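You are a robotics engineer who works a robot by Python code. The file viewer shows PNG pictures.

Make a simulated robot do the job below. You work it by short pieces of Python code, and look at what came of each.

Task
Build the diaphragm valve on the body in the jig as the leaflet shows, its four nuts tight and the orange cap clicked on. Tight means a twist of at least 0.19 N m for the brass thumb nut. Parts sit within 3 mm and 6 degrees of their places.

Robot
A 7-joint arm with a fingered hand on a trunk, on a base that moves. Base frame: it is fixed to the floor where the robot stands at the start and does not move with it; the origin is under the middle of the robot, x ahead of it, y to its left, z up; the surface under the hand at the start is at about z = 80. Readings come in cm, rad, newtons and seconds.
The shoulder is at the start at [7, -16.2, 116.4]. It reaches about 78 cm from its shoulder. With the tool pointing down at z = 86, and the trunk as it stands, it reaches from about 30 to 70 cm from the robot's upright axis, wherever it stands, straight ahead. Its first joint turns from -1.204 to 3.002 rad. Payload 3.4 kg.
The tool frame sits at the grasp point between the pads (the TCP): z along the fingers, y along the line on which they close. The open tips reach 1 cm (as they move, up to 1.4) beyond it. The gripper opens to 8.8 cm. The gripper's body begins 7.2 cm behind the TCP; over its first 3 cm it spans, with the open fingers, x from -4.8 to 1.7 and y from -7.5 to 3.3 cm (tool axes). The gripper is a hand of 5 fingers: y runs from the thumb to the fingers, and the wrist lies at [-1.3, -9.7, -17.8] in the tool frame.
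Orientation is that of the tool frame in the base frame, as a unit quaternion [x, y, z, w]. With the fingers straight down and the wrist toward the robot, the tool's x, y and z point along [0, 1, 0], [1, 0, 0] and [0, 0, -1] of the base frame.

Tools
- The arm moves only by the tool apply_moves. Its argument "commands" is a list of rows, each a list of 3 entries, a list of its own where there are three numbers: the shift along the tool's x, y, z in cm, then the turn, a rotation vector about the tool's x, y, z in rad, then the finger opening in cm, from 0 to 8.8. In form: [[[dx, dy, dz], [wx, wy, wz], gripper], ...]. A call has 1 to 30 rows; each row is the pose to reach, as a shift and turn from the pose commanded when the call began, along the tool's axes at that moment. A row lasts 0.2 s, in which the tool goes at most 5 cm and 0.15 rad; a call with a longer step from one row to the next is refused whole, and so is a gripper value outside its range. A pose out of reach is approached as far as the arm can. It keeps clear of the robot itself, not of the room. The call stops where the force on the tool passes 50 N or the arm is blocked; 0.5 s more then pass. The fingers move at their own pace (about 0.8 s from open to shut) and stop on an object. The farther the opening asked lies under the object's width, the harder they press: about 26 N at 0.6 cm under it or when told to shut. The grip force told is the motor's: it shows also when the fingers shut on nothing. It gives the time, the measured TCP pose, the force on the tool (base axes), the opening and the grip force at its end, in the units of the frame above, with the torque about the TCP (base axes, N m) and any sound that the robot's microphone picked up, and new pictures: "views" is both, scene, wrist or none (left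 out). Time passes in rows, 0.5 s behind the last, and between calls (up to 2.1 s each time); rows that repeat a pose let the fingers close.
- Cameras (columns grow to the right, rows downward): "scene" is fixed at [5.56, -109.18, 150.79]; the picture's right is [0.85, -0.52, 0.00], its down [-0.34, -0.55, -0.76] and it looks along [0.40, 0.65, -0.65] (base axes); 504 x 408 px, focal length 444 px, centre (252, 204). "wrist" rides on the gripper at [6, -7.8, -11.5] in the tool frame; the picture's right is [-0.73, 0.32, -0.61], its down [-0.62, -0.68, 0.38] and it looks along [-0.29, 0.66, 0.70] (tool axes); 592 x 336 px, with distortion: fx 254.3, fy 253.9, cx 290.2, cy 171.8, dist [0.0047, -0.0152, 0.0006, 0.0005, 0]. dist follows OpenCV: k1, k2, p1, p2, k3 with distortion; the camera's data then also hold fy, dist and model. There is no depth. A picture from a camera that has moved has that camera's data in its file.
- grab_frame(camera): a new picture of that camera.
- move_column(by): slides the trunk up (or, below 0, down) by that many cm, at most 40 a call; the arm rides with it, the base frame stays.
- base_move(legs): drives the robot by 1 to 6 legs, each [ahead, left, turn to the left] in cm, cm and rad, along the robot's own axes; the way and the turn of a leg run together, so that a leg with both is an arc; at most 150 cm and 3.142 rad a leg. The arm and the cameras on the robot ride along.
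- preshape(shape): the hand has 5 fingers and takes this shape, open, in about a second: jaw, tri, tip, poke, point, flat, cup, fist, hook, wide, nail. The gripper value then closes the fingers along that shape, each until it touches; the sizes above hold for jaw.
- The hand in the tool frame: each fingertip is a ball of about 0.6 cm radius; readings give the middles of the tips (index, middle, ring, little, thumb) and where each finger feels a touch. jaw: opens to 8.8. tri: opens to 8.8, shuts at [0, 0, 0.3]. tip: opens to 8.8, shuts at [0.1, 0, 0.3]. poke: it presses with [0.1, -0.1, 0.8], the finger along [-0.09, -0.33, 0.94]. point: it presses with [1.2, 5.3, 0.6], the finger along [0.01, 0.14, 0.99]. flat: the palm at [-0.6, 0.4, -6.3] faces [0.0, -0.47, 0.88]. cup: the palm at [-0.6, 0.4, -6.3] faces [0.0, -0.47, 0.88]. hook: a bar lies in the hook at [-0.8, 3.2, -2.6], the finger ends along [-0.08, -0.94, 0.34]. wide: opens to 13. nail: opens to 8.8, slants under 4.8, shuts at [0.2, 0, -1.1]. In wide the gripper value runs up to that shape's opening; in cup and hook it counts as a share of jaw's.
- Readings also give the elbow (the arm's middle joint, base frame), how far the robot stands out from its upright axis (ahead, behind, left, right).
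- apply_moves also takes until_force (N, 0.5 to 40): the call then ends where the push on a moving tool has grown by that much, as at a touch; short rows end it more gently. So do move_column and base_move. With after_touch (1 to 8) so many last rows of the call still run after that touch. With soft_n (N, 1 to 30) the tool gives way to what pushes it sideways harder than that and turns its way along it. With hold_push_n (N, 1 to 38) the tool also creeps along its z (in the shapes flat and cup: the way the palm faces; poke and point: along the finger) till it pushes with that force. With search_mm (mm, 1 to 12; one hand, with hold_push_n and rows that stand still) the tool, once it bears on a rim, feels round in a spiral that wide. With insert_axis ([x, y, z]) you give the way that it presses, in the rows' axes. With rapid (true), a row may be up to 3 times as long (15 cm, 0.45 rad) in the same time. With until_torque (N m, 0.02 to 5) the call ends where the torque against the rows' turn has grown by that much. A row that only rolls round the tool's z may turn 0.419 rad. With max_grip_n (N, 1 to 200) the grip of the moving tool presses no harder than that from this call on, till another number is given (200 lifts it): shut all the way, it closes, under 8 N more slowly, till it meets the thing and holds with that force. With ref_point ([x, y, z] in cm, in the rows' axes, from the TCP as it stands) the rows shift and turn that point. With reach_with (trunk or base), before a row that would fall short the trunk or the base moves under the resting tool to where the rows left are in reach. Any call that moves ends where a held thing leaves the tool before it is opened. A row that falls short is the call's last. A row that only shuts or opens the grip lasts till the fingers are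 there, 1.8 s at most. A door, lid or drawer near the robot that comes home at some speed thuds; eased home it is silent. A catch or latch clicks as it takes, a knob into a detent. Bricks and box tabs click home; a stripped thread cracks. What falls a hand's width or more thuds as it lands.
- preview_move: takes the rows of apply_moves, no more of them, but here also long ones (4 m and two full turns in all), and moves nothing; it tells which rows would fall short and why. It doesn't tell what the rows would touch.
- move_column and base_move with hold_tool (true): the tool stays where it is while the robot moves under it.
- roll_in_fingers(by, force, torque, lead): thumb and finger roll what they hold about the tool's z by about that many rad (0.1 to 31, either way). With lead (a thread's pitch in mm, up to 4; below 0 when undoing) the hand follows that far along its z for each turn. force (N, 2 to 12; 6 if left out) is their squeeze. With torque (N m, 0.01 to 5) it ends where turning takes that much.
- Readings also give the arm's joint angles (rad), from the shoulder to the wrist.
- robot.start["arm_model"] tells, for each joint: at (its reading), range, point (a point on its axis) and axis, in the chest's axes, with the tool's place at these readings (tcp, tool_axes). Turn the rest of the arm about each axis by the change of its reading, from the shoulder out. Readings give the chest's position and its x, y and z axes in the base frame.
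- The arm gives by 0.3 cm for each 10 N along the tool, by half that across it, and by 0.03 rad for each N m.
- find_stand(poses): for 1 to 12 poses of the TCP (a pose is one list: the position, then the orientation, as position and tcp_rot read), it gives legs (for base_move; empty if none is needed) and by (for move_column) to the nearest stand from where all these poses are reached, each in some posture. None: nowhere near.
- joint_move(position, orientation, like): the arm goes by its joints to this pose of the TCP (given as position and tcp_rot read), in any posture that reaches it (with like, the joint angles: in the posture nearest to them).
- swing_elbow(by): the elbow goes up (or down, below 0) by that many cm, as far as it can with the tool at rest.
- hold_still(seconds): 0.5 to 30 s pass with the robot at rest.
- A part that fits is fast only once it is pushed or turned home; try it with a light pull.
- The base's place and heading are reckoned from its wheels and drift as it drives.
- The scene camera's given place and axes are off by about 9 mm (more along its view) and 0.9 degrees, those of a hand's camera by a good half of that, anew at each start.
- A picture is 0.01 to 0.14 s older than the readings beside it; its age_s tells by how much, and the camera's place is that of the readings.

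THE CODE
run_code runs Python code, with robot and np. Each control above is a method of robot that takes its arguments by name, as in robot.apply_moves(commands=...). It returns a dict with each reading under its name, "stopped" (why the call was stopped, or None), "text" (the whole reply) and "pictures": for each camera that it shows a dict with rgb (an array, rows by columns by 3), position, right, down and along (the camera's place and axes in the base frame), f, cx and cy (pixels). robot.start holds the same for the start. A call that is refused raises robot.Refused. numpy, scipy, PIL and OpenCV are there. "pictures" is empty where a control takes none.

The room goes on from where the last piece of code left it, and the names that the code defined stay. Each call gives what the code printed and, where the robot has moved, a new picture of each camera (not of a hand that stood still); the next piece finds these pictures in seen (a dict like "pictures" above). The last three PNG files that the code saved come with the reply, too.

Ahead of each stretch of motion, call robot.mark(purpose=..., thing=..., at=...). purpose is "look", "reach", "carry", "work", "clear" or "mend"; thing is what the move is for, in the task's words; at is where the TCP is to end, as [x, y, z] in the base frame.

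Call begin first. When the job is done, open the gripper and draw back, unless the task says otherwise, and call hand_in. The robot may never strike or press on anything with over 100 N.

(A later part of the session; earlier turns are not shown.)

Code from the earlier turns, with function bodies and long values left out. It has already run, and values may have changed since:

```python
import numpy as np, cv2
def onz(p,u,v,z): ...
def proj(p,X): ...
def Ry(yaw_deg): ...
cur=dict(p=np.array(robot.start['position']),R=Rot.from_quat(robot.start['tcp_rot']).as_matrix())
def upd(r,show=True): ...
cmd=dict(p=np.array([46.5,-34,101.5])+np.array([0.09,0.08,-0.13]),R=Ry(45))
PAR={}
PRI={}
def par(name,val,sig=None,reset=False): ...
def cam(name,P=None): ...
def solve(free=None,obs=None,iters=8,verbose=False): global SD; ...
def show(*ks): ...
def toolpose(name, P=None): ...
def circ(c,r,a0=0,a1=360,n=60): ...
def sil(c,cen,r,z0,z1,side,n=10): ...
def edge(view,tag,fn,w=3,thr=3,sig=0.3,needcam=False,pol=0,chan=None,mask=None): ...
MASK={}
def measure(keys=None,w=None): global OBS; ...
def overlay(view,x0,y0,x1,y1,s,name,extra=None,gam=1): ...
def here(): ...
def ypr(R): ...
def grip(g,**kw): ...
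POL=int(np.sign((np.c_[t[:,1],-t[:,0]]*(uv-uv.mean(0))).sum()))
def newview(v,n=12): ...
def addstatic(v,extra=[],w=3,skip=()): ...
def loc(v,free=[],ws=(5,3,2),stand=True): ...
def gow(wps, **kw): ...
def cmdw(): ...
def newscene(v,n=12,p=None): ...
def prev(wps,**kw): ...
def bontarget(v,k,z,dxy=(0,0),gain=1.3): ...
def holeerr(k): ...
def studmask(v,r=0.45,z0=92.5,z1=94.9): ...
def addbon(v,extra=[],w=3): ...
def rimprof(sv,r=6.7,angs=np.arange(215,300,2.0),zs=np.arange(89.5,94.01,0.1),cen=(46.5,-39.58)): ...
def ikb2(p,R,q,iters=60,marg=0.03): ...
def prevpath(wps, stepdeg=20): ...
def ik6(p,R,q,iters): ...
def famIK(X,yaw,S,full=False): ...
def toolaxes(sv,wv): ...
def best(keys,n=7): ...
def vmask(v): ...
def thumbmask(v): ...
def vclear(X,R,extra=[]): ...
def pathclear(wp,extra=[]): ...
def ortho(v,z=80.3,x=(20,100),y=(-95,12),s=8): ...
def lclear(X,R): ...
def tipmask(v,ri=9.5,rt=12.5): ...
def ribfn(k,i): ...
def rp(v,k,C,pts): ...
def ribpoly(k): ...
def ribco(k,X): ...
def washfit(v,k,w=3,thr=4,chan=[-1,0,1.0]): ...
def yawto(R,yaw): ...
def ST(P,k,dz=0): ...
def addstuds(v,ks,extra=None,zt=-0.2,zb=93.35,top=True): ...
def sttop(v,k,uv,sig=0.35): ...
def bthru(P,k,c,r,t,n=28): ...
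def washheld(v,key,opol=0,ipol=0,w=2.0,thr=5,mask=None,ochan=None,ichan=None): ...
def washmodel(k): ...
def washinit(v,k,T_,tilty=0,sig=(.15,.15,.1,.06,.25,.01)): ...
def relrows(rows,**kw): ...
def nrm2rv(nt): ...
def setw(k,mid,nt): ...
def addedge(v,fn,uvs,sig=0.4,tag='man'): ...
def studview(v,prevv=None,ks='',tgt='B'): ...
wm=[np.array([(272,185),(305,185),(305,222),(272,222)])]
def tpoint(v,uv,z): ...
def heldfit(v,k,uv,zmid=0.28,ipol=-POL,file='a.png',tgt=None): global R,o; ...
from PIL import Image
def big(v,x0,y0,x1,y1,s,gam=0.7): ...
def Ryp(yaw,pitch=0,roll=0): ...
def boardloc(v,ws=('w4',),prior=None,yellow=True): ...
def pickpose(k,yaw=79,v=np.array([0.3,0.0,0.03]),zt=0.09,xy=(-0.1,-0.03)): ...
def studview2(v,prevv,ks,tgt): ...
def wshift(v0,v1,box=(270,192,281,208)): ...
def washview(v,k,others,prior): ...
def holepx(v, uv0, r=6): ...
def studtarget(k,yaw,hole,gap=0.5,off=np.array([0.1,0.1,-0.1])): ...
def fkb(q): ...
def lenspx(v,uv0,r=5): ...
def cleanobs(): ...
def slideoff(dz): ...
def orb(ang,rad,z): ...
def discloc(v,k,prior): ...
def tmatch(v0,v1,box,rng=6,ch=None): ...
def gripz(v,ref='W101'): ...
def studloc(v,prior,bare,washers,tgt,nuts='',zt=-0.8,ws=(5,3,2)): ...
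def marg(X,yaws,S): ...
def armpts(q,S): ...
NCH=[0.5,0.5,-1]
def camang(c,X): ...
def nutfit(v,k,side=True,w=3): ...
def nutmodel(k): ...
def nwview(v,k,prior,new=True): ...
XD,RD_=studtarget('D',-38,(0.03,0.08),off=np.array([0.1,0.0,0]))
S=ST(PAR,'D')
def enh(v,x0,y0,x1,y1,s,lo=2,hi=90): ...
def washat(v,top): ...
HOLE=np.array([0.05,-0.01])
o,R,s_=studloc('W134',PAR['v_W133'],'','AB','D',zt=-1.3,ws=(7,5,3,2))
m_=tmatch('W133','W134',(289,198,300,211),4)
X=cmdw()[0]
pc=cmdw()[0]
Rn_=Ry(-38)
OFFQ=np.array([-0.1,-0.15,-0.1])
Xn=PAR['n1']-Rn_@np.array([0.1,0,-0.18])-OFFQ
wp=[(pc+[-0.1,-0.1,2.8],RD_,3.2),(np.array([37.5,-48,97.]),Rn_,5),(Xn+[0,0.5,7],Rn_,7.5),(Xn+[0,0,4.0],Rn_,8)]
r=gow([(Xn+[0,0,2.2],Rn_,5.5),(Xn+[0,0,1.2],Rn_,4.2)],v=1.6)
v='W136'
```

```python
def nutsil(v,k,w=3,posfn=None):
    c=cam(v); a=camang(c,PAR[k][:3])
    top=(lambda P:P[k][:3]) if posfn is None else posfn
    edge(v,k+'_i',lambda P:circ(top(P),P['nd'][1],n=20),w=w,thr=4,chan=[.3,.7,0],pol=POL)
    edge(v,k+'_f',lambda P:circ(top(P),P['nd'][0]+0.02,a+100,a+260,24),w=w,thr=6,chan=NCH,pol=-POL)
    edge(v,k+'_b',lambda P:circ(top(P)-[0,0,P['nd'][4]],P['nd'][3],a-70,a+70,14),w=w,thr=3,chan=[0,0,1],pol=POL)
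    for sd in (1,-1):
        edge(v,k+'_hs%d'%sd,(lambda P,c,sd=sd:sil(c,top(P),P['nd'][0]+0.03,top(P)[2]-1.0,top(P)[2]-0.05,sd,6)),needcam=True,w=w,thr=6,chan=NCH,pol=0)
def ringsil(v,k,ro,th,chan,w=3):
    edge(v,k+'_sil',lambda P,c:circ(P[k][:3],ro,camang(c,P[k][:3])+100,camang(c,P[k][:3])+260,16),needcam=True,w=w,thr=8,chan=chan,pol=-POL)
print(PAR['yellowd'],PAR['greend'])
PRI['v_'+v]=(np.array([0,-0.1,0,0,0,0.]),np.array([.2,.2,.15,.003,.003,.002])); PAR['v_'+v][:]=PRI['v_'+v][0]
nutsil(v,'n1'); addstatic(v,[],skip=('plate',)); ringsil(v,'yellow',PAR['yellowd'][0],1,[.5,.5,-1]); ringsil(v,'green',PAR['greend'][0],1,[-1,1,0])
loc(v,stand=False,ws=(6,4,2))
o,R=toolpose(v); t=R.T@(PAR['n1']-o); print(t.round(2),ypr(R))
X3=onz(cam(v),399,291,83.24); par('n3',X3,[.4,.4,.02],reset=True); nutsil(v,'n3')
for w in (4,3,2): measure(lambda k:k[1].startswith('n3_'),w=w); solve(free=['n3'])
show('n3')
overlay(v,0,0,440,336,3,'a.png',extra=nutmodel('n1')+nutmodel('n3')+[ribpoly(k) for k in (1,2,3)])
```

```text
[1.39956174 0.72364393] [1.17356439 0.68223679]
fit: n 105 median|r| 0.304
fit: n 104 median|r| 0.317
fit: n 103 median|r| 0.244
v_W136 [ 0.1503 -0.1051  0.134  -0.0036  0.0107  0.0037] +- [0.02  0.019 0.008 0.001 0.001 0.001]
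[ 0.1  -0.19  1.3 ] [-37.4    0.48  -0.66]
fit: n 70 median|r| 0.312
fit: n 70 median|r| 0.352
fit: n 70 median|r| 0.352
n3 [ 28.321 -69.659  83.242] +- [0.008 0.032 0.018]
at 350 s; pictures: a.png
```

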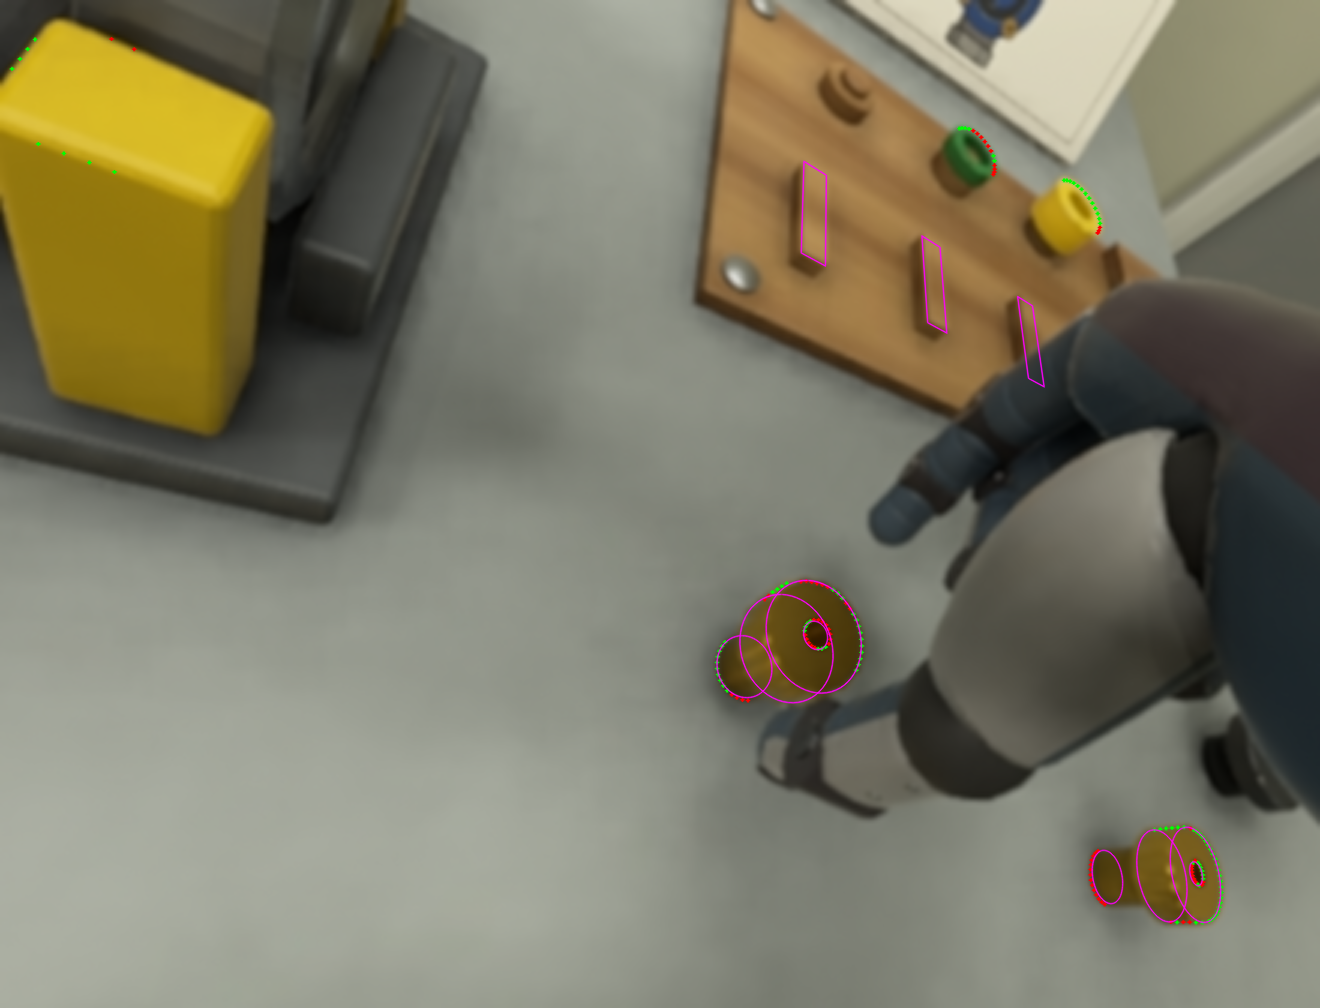

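```python
r=relrows([[[0.09,-0.15,0.6],[0,0,0],3.8],[[0.09,-0.15,1.15],[0,0,0],3.4],[[0.09,-0.15,1.38],[0,0,0],3.2]])
v='W137'; newview(v,24)
PRI['v_'+v]=(np.array([0,-0.1,0.05,0,0.003,0.]),np.array([.2,.2,.15,.002,.002,.002])); PAR['v_'+v][:]=PRI['v_'+v][0]
nutsil(v,'n1'); ringsil(v,'yellow',PAR['yellowd'][0],1,[.5,.5,-1]); ringsil(v,'green',PAR['greend'][0],1,[-1,1,0]); nutsil(v,'n3')
loc(v,stand=False,ws=(6,4,2)); o,R=toolpose(v); t=R.T@(PAR['n1']-o); print(t.round(2),ypr(R),r['fingertips'])
if abs(t[0]-0.04)<0.15 and abs(t[1])<0.3 and -0.42<t[2]<-0.03:
    r=grip(0,max_grip_n=6); print(r['fingertips'])
newview('W138',24)
overlay(v,240,160,330,250,8,'t.png',extra=nutmodel('n1'),gam=0.7)
Image.fromarray(np.hstack([np.array(Image.open('t.png')),big('W138',240,160,330,250,8)])).save('t.png')
```

```text
t 351.2 p [35.2, -58.14, 82.96] ypr [-37.54   0.15  -0.05] F [-1.1, 0.2, 0.0] M [-0.04, -0.01, 0.01] g 3.28 0.0 stop None
    joints allow a turn about the tool's z of : [0.698, -6.283]
fit: n 143 median|r| 0.345
fit: n 153 median|r| 0.323
fit: n 153 median|r| 0.3
v_W137 [ 0.2007 -0.1884  0.2242 -0.003   0.009   0.0044] +- [0.013 0.009 0.023 0.001 0.    0.001]
[ 0.   -0.07 -0.08] [-37.56   0.5   -0.56] [[-0.01, 2.09, 0.44], [-0.83, -0.29, -4.0], [-2.12, -0.59, -4.74], [-2.95, -0.72, -5.13], [-0.06, -2.46, 0.32]]
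t 352.6 p [35.21, -58.24, 82.96] ypr [-37.54   0.15  -0.05] F [0.4, 0.3, -0.4] M [-0.03, 0.03, 0.01] g 1.73 5.8 stop None
    mean force : [0.15, -0.21, 0.2]
    touch : [[0.02, 0.94, 0.3], None, None, None, [0.2, -1.29, 0.28]]
    joints allow a turn about the tool's z of : [0.698, -6.283]
[[-0.01, 1.44, 0.32], [-0.84, -0.19, -4.42], [-2.12, -0.59, -4.97], [-3.03, -0.62, -5.49], [-0.03, -1.66, 0.32]]
at 353 s; pictures: scene, wrist, t.png
```

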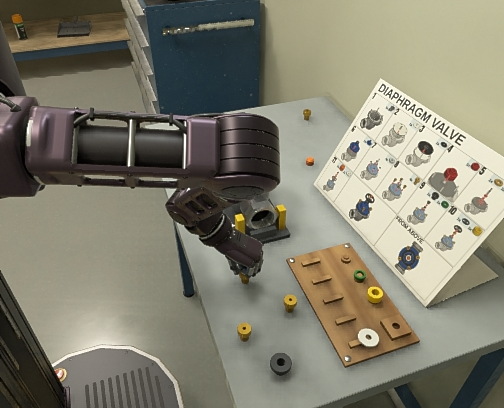

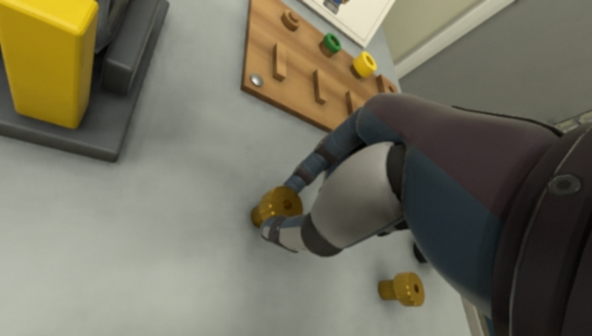

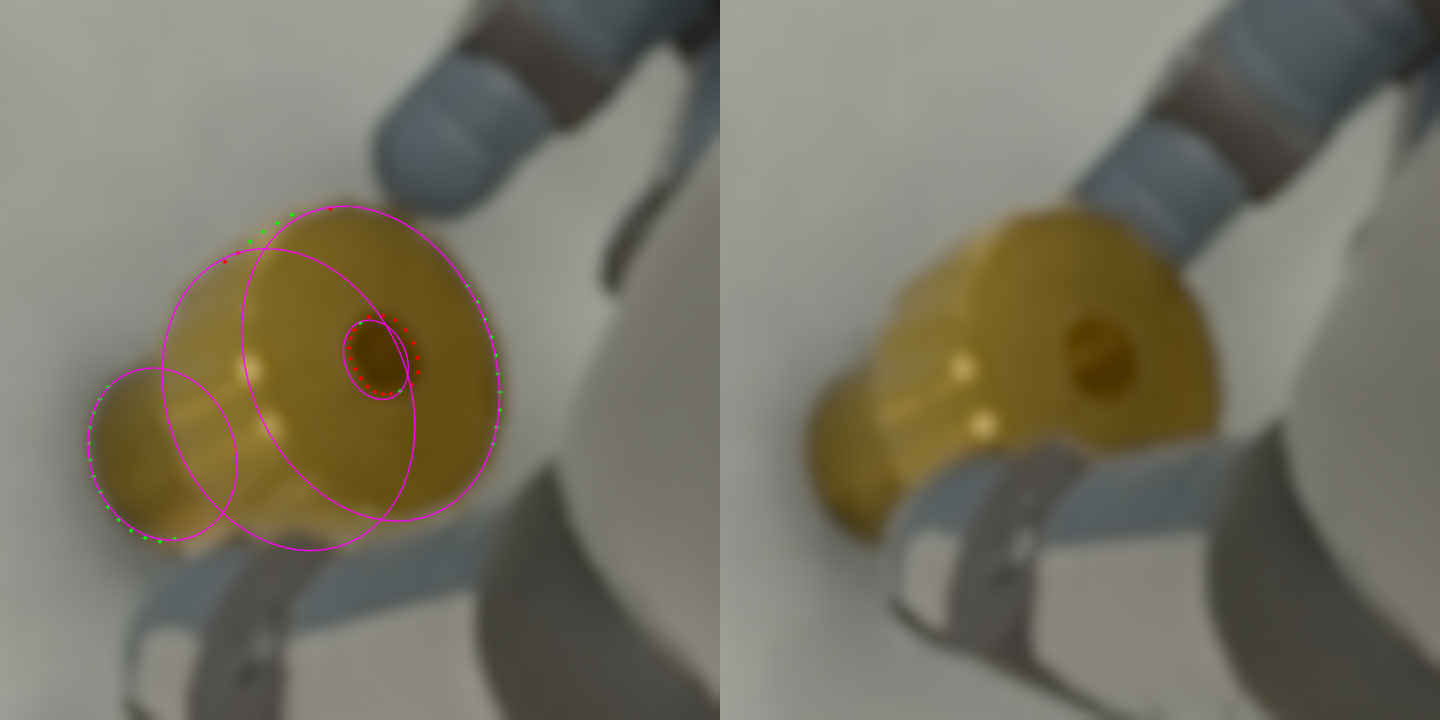

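```python
OFFD=toolpose('W135')[0]*0
XD=ST(PAR,'D')-RD_@np.array([0.03,-0.13,2.72+0.6])-np.array([-0.1,-0.12,-0.1])
pc=cmdw()[0]
wp=[(pc+[0,0,2],RD_,0),(np.array([36,-53,94.]),RD_,0),(np.array([38.5,-46.5,100.3]),RD_,0),(XD+[-0.3,-0.4,1.6],RD_,0),(XD+[0,0,0.6],RD_,0),(XD,RD_,0)]
pathclear(wp); print(XD,prev(wp+[(XD-[0,0,2.2],RD_,0)])[:300].split('fingertips')[0])
robot.mark(purpose='carry',thing='brass thumb nut',at=[float(x) for x in XD-[0,0,0.7]])
r=gow(wp,v=3.0)
v='W139'; newview(v,32)
NM=[np.array([(248,205),(262,190),(285,183),(305,200),(303,216),(275,222),(262,232),(248,226)])]
wm0=wm
o,R,_=studloc(v,PAR['v_W134'],'','AB',None,ws=(7,5,3,2)); s_=R.T@(S-o); print(s_.round(2),ypr(R))
overlay(v,60,0,340,280,4,'a.png',extra=[circ(ST(PAR,k),0.21,0,359) for k in 'ABCD']+[circ([S[0],S[1],93.38],0.876,0,359)])
Image.fromarray(np.hstack([big('W138',230,165,315,250,8),big(v,230,165,315,250,8)])).save('b.png')
```

```text
clear [(7.7, 18), (8.2, 18), (7.6, 5), (3.3, 5), (2.6, 5), (2.5, 6)] elbow 36.7 fore 17.3
[ 41.74446194 -42.7780527   98.15813145] every row is in reach

t 355.2 p [41.61, -43.04, 98.12] ypr [-37.54   0.1   -0.21] F [0.1, 0.3, -0.6] M [-0.01, 0.0, 0.0] g 1.73 6.1 stop None
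    touch : [[-0.01, 0.95, 0.3], None, None, None, [0.15, -1.39, 0.32]]
    joints allow a turn about the tool's z of : [0.873, -1.745]
fit: n 136 median|r| 0.497
fit: n 135 median|r| 0.412
fit: n 136 median|r| 0.421
fit: n 133 median|r| 0.379
v_W139 [-0.0174 -0.1818 -0.1084 -0.0017 -0.0043  0.0025] +- [0.018 0.018 0.013 0.001 0.001 0.001]
[ 0.07 -0.11  3.3 ] [-37.63  -0.1   -0.18]
at 355 s; pictures: scene, wrist, a.png, b.png
```

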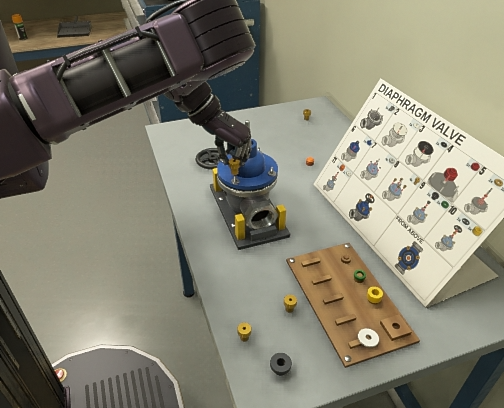

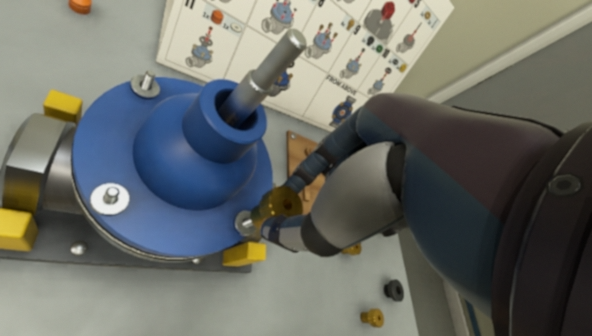

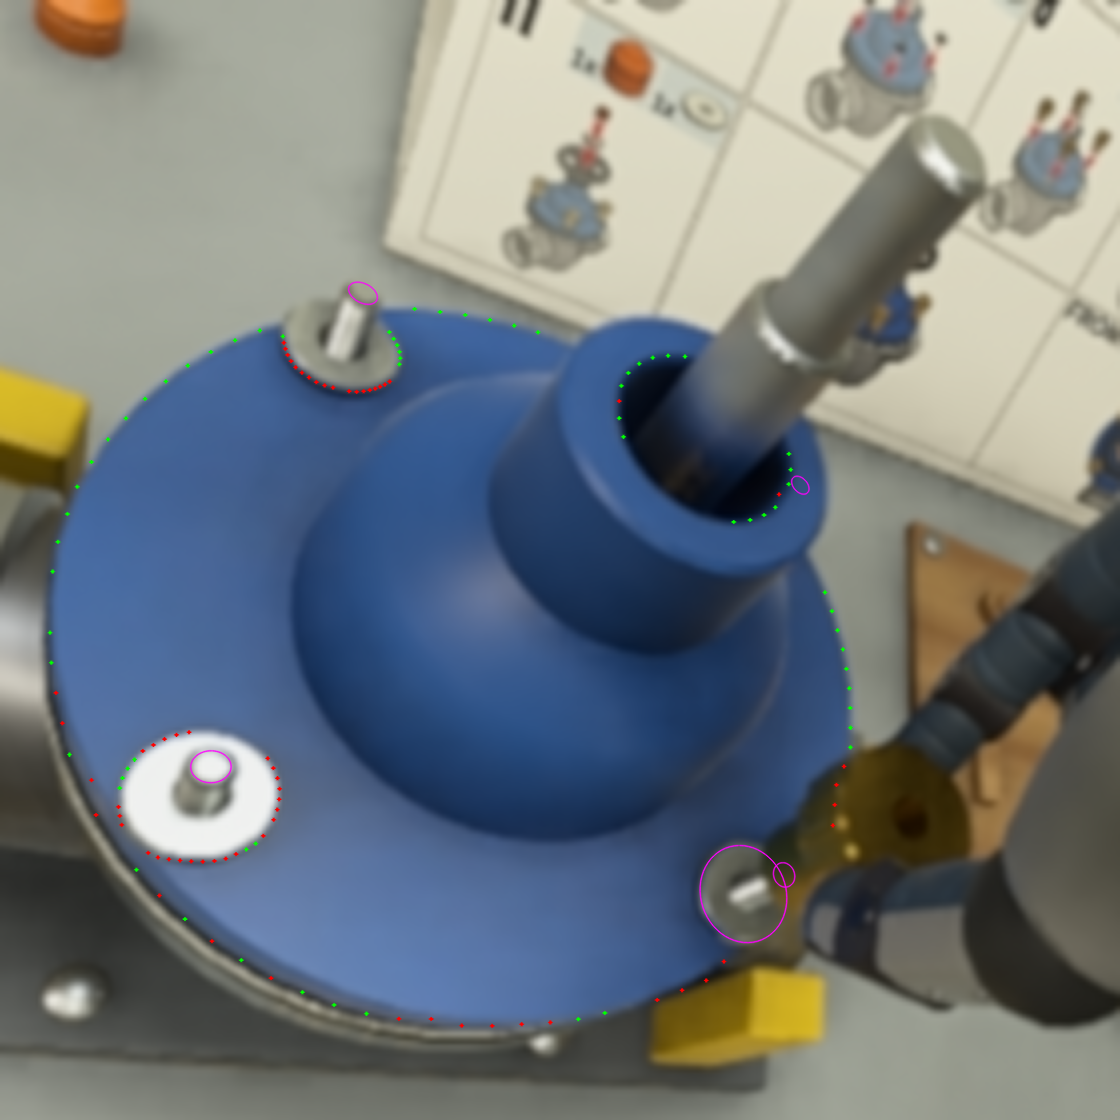

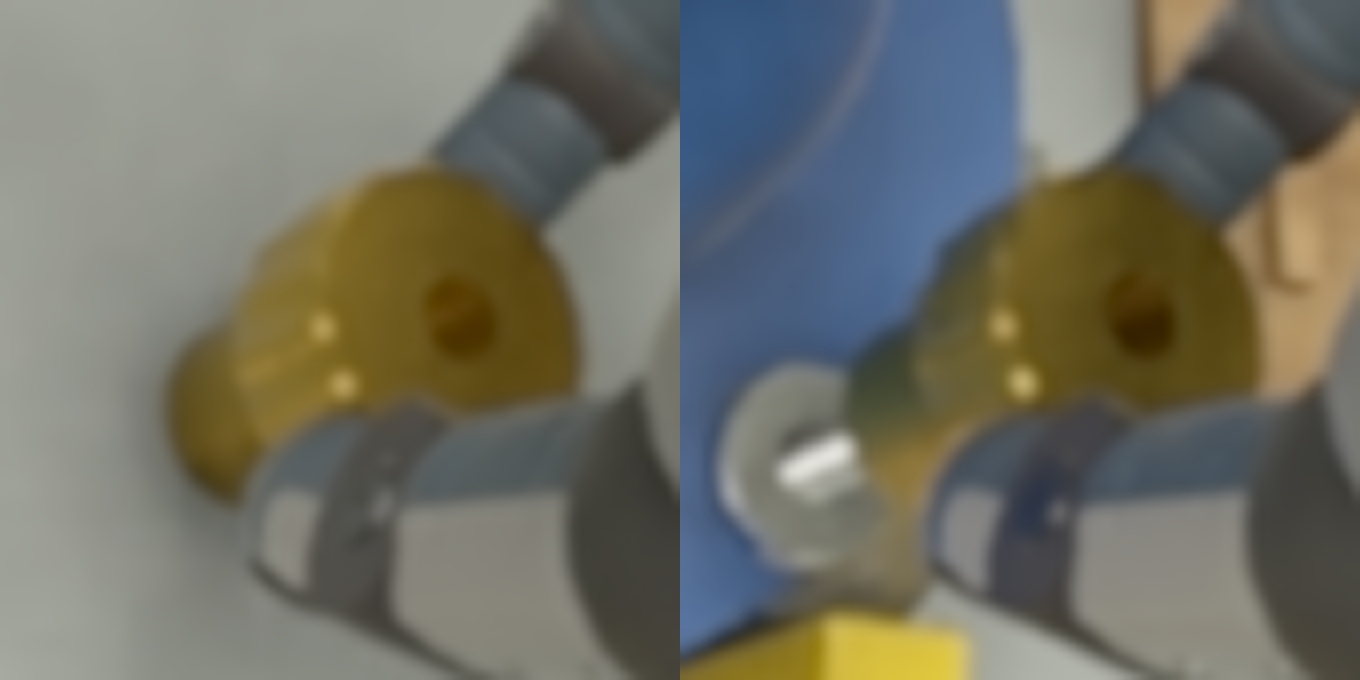

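```python
def heldnut(v,k,z0,sz=0.02,masks=None,xy=(0.03,-0.1)):
    o,R=toolpose(v); par(k,o+R@np.array([xy[0],xy[1],z0]),[.3,.3,sz],reset=True)
    m0=MASK[v]; MASK[v]=masks or [np.array([(259,232),(262,220),(280,213),(305,213),(305,250),(259,250)]),np.array([(282,186),(290,174),(305,180),(300,196),(291,188)])]
    nutsil(v,k)
    for w in (3,2,1.5): measure(lambda q:q[0]==v and q[1].startswith(k+'_'),w=w); solve(free=[k])
    MASK[v]=m0; t=R.T@(PAR[k]-o); return t
PAR['v_W138'][:]=0
for z0 in (-0.1,-0.25): print(heldnut('W138','hn1',z0).round(2))
tt=heldnut('W138','hn1',-0.17,0.2); print('free z',tt.round(2))
overlay('W138',235,170,315,240,10,'a.png',extra=nutmodel('hn1'),gam=0.7)
newscene('S139',48); o,R=toolpose('W139'); par('hn1s',o+R@tt,reset=True)
uv=proj(cam('S139'),S[None])[0]; x0,y0=int(uv[0])-15,int(uv[1])-20
overlay('S139',x0,y0,x0+30,y0+32,22,'t.png',extra=nutmodel('hn1s')+[circ(S,0.21,0,359),circ([S[0],S[1],93.38],0.876,0,359)],gam=0.7)
Image.fromarray(np.hstack([big('S139',x0,y0,x0+30,y0+32,22),np.array(Image.open('t.png'))])).save('t.png')
```

```text
fit: n 51 median|r| 0.203
fit: n 53 median|r| 0.181
fit: n 53 median|r| 0.181
[ 0.03 -0.12 -0.1 ]
fit: n 47 median|r| 0.295
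fit: n 49 median|r| 0.31
fit: n 50 median|r| 0.325
[ 0.08 -0.2  -0.24]
fit: n 50 median|r| 0.339
fit: n 52 median|r| 0.207
fit: n 53 median|r| 0.193
free z [ 0.03 -0.13 -0.12]
at 355 s; pictures: a.png, t.png
```

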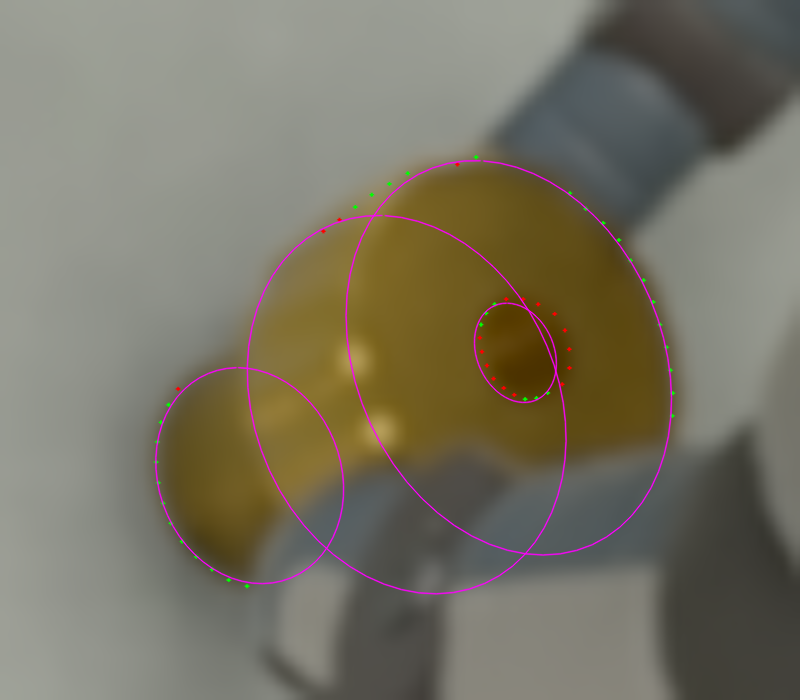

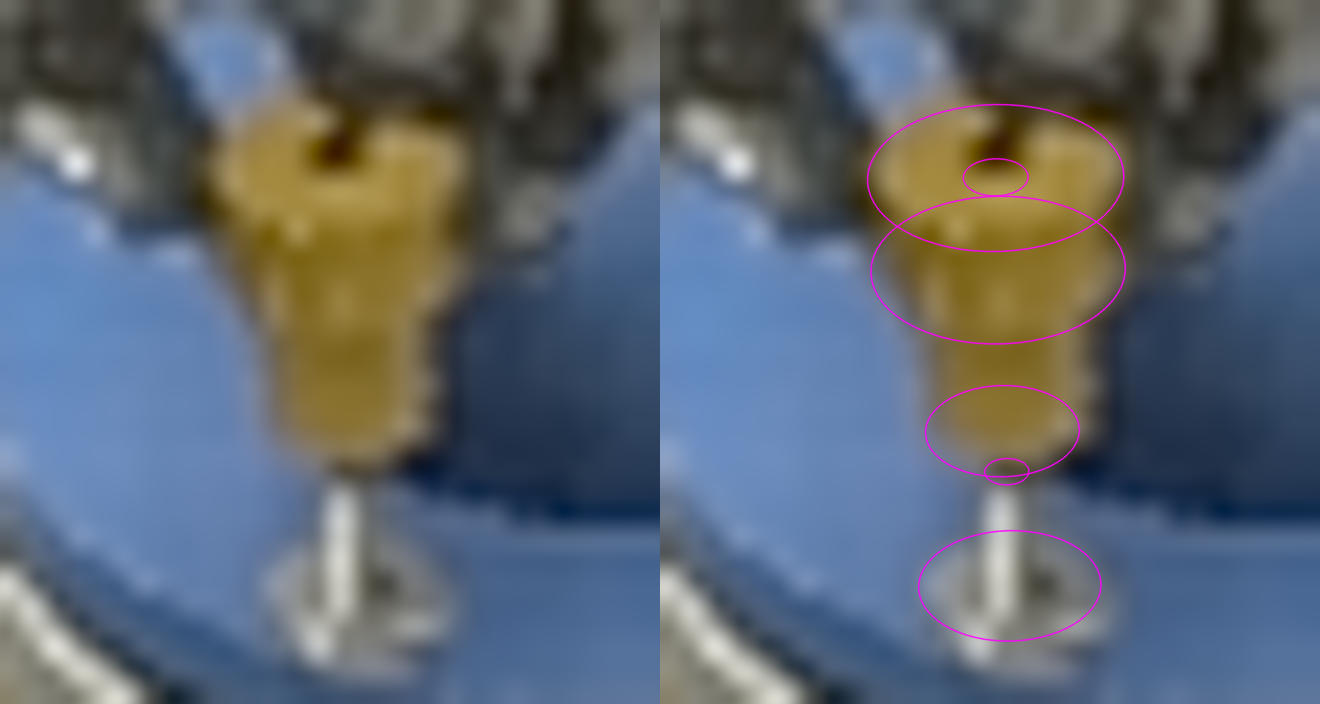

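```python
rows=[[[0.05,0.04,z],[0,0,0],0] for z in (0.25,0.45,0.6,0.7,0.8,0.9,1.0,1.1,1.2,1.3,1.4)]
r=relrows(rows,until_force=2.5)
v='W140'; newview(v,32)
o,R,_=studloc(v,PAR['v_W139'],'','AB',None,ws=(7,5,3,2)); s_=R.T@(S-o); print(s_.round(2),ypr(R))
print(tmatch('W139',v,(278,195,302,213),4))
newscene('S140',48)
Image.fromarray(np.vstack([np.hstack([big('W139',230,165,315,250,8),big(v,230,165,315,250,8)]),np.hstack([big(s,x0-2,y0,x0+32,y0+32,20) for s in('S139','S140')])])).save('a.png')
```

```text
t 357.7 p [41.8, -42.92, 96.63] ypr [-37.54   0.15  -0.05] F [0.3, -0.7, -0.7] M [0.03, 0.0, 0.02] g 1.73 5.9 stop None
    touch : [[0.08, 0.9, 0.29], None, None, None, [0.12, -1.33, 0.28]]
    joints allow a turn about the tool's z of : [0.873, -1.745]
fit: n 131 median|r| 0.534
fit: n 131 median|r| 0.517
fit: n 131 median|r| 0.528
fit: n 125 median|r| 0.395
v_W140 [-0.0055 -0.1906 -0.1622 -0.0021 -0.0041  0.0028] +- [0.017 0.017 0.012 0.001 0.001 0.001]
[-0.   -0.22  1.83] [-37.58  -0.13  -0.08]
(array([0.3, 0.4]), 0.96)
at 358 s; pictures: scene, wrist, a.png
```

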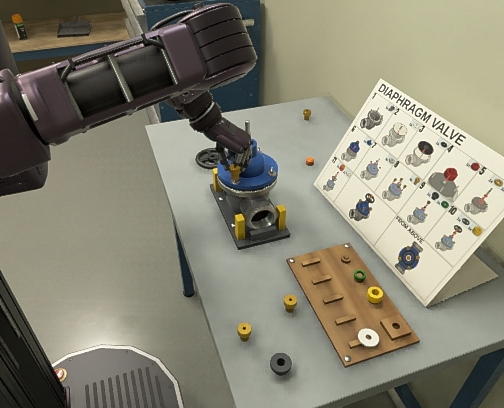

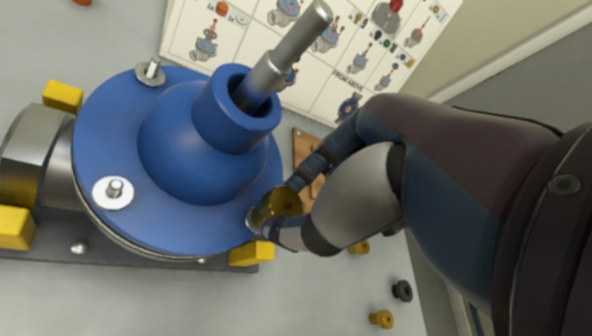

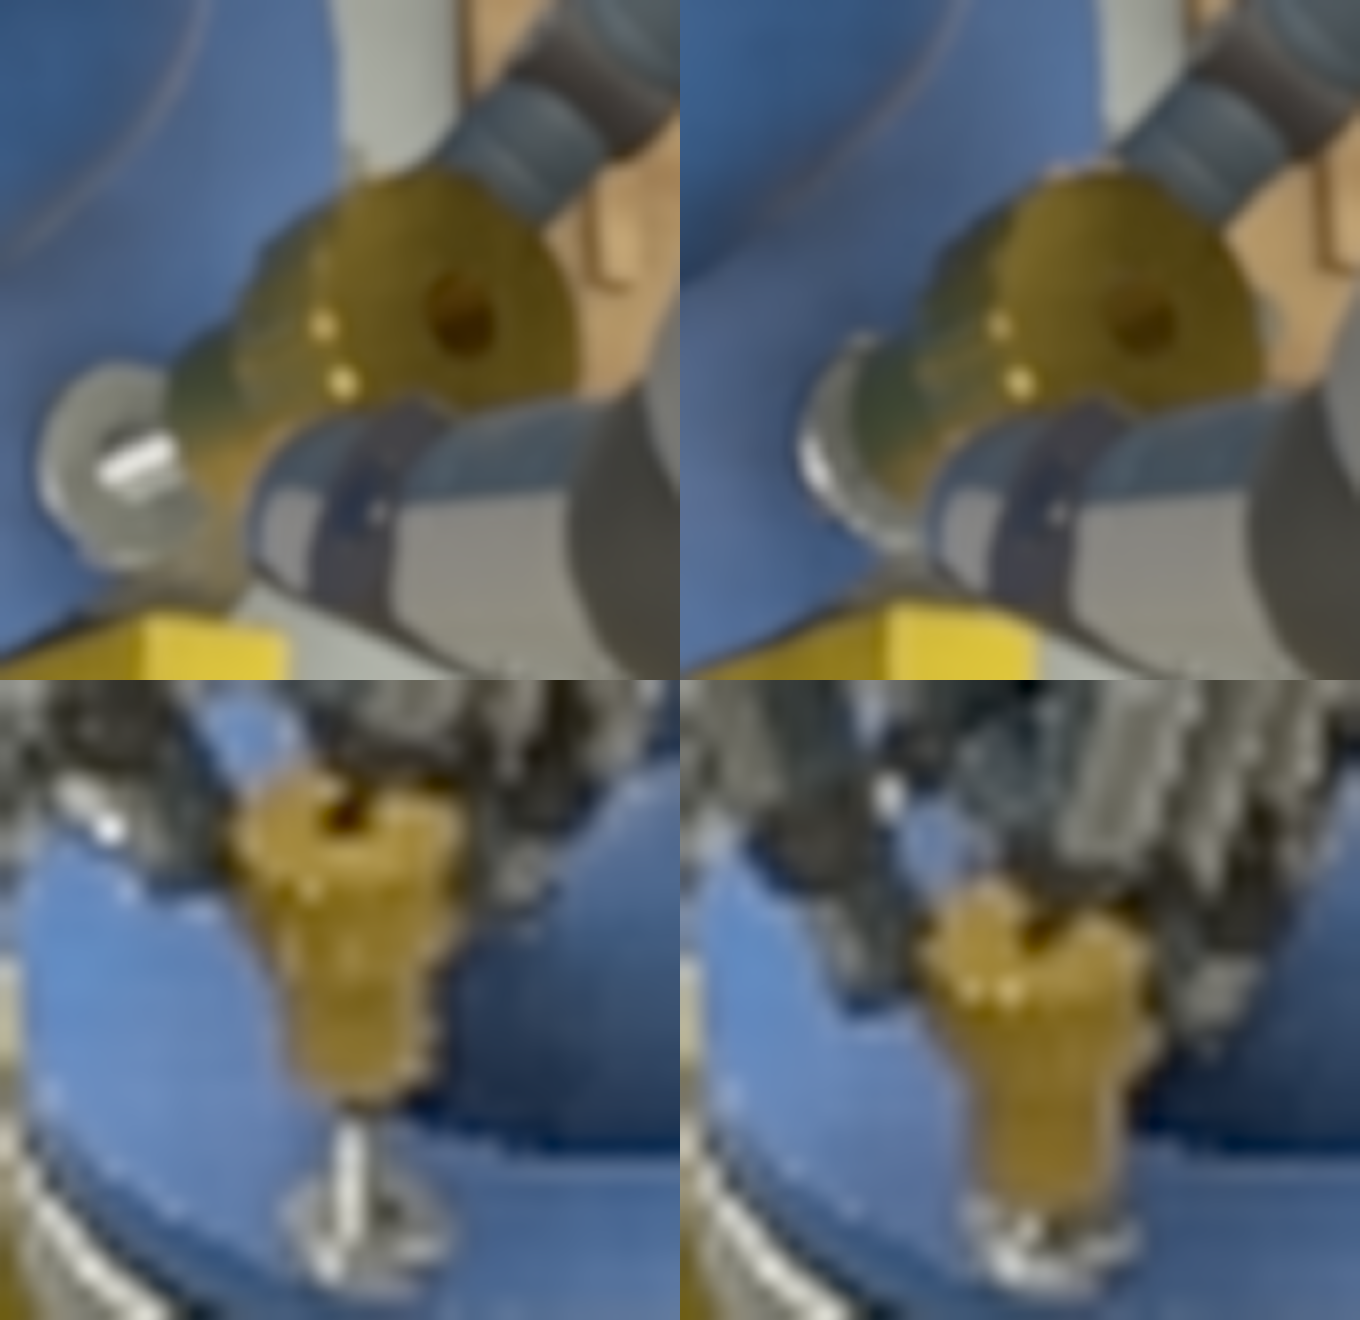

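```python
rows=[[[0.0,-0.04,z],[0,0,0],0] for z in (0.1,0.2,0.3,0.4,0.5,0.6,0.7)]
r=relrows(rows,until_force=2.5)
v='W141'; newview(v,32)
o,R,_=studloc(v,PAR['v_W140'],'','AB',None,ws=(7,5,3,2)); s_=R.T@(S-o); print(s_.round(2),ypr(R))
print(tmatch('W140',v,(278,195,302,213),4))
newscene('S141',48)
Image.fromarray(np.vstack([np.hstack([big('W140',230,165,315,250,8),big(v,230,165,315,250,8)]),np.hstack([big(s,x0-2,y0,x0+32,y0+32,20) for s in('S140','S141')])])).save('a.png')
```

```text
t 358.9 p [41.64, -43.01, 96.39] ypr [-37.54   0.15  -0.05] F [-0.6, -0.7, -1.0] M [0.0, 0.02, 0.01] g 1.75 6.4 stop stopped in row 3: the force on the tool changed by as much as was asked; the commanded pose now lies on the row's line, as far along as the tool got
    touch : [[-0.02, 0.96, 0.36], None, None, None, [0.08, -1.25, 0.17]]
    joints allow a turn about the tool's z of : [0.873, -1.745]
    stopped in row 3 : the force on the tool changed by as much as was asked; the commanded pose now lies on the row's line, as far along as the tool got
fit: n 128 median|r| 0.392
fit: n 129 median|r| 0.4
fit: n 131 median|r| 0.401
fit: n 118 median|r| 0.335
v_W141 [-0.012  -0.115  -0.1339 -0.0028 -0.0047  0.0035] +- [0.016 0.017 0.012 0.001 0.001 0.001]
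[ 0.07 -0.18  1.71] [-37.59  -0.12  -0.09]
(array([-0.3, -0.1]), 0.99)
at 359 s; pictures: scene, wrist, a.png
```

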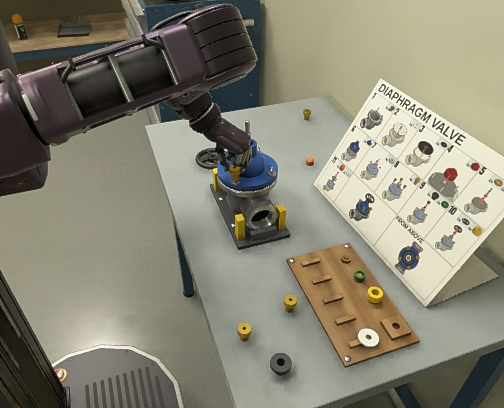

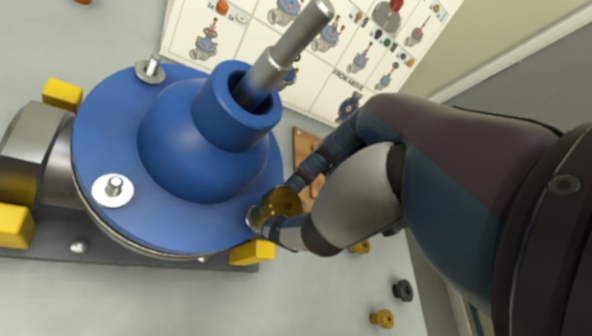

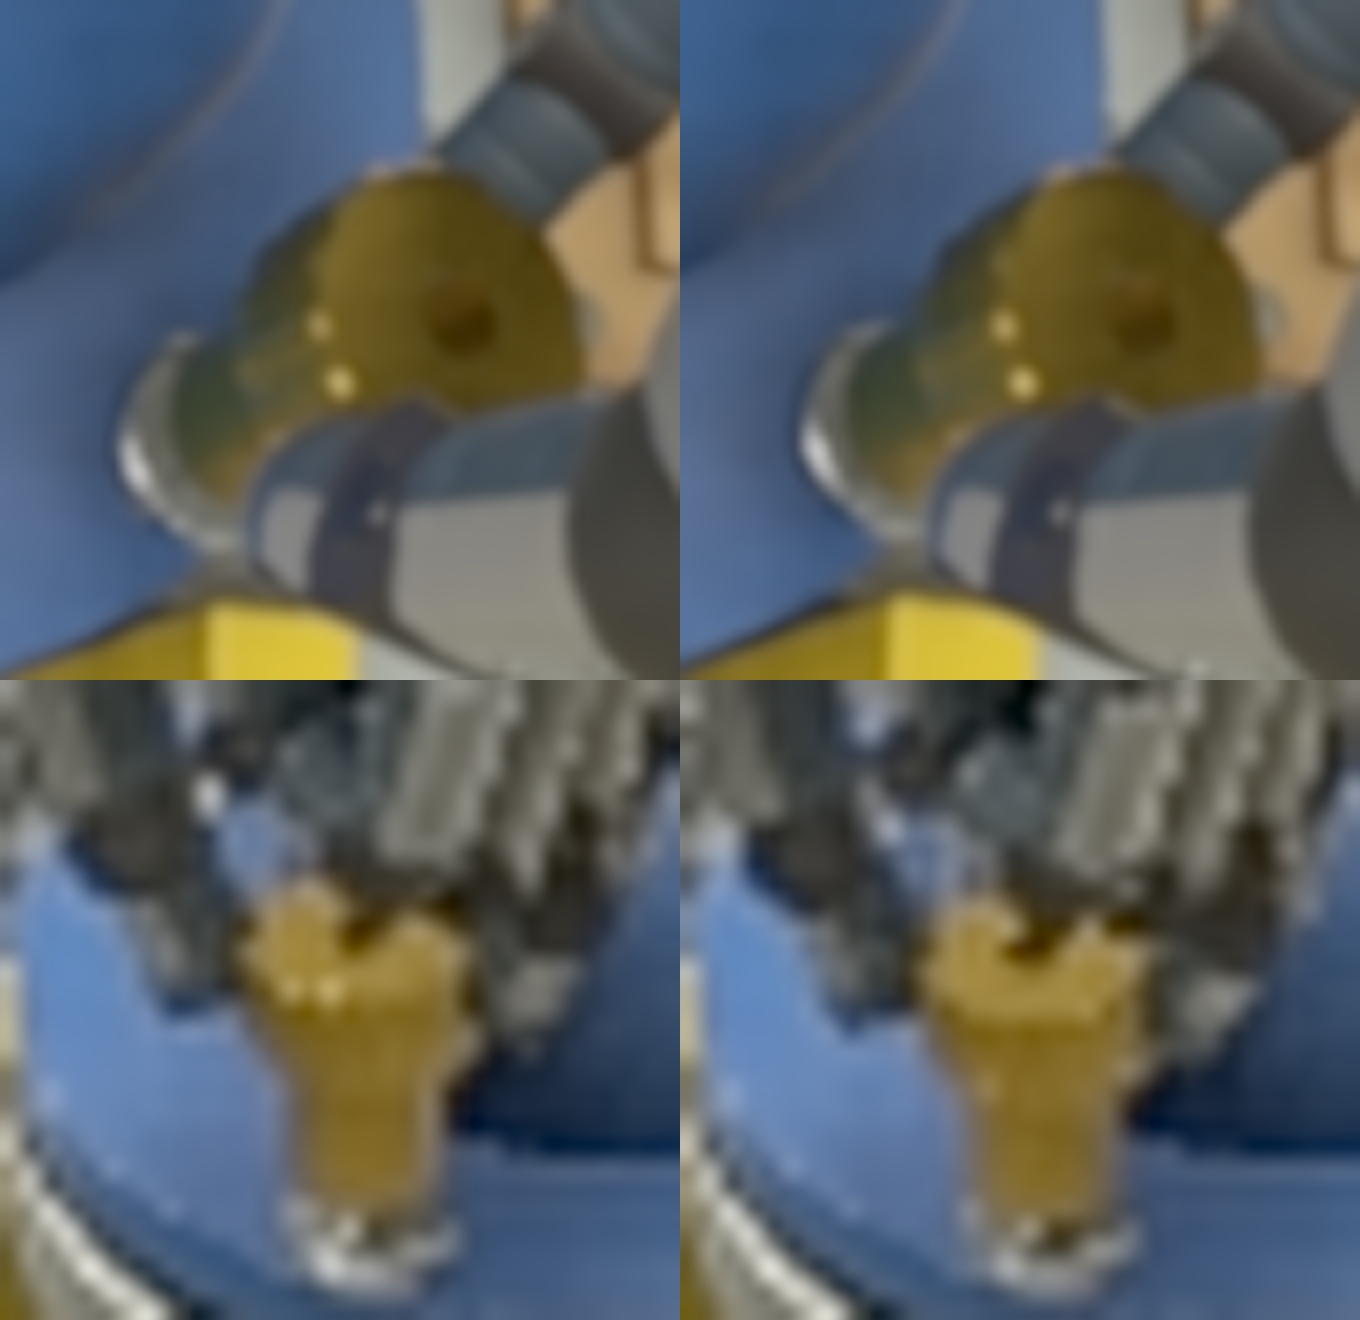

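```python
X=cmdw()[0]; robot.mark(purpose='work',thing='brass thumb nut',at=[float(X[0]),float(X[1]),float(X[2]-0.3)])
r=relrows([[[0,0,0],[0,0,0],0.0]]*3,hold_push_n=2,max_grip_n=12)
r=upd(robot.roll_in_fingers(by=6.3,force=8,torque=0.22,lead=1.0)); print(r['text'])
cur['g']=r['grip_width']; cmd['p'],_=here()
v='W142'; newview(v,32)
o,R,_=studloc(v,PAR['v_W141'],'','AB',None,ws=(7,5,3,2)); s_=R.T@(S-o); print(s_.round(2),ypr(R))
newscene('S142',48)
Image.fromarray(np.vstack([np.hstack([big('W141',230,165,315,250,8),big(v,230,165,315,250,8)]),np.hstack([big(s,x0-2,y0,x0+32,y0+32,20) for s in('S141','S142')])])).save('a.png')
```

```text
t 359.7 p [41.67, -42.98, 96.48] ypr [-37.54   0.     0.  ] F [-0.6, 0.6, 2.1] M [-0.02, 0.01, 0.01] g 1.7 12.1 stop None
    mean force : [-0.48, -0.19, 0.1]
    touch : [[-0.01, 1.04, 0.33], None, None, None, [0.02, -1.3, 0.2]]
    joints allow a turn about the tool's z of : [0.873, -3.316]
t 378.3 p [41.63, -43.06, 96.18] ypr [-37.54   0.15  -0.05] F [0.7, -0.8, 0.5] M [-0.02, -0.02, 0.01] g 2.59 0.0 stop None
    fingers rolled : 6.301
    strokes : 9
time: 378.3
position: [41.63, -43.06, 96.18]
tcp_rot: [0.897, 0.442, -0.001, -0.001]
wrist_force: [0.7, -0.8, 0.5]
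moment: [-0.02, -0.02, 0.01]
grip_width: 2.59
grasp_force: 0.0
shape: tip
fingertips: [[0.41, 1.88, 0.3], [-0.73, -0.07, -4.28], [-2.07, -0.51, -4.96], [-3.08, -0.49, -5.41], [-0.41, -2.0, 0.31]]
joint angles: [1.777, -0.058, -2.154, 1.789, 1.159, -1.4, 2.416]
elbow: [30.07, -59.66, 128.89]
trunk travel left (down, up): [-72.9, 21.1]
robot x, y, heading: [-4.08, -40.43, -0.202]
stands out: [49.7, 26.1, 26.1, 26.1]
chest position: [-4.07, -40.39, 124.23]
chest axes: [[0.9809, -0.1947, -0.0009], [0.1947, 0.9809, 0.0006], [0.0008, -0.0007, 1.0]]
fingers rolled: 6.301
strokes: 9
fit: n 127 median|r| 0.607
fit: n 129 median|r| 0.556
fit: n 131 median|r| 0.519
fit: n 119 median|r| 0.448
v_W142 [-0.1381 -0.116  -0.1632 -0.0017 -0.0042  0.0041] +- [0.016 0.017 0.012 0.001 0.001 0.001]
[ 0.05 -0.19  1.45] [-37.54  -0.16  -0.05]
at 378 s; pictures: scene, wrist, a.png
```

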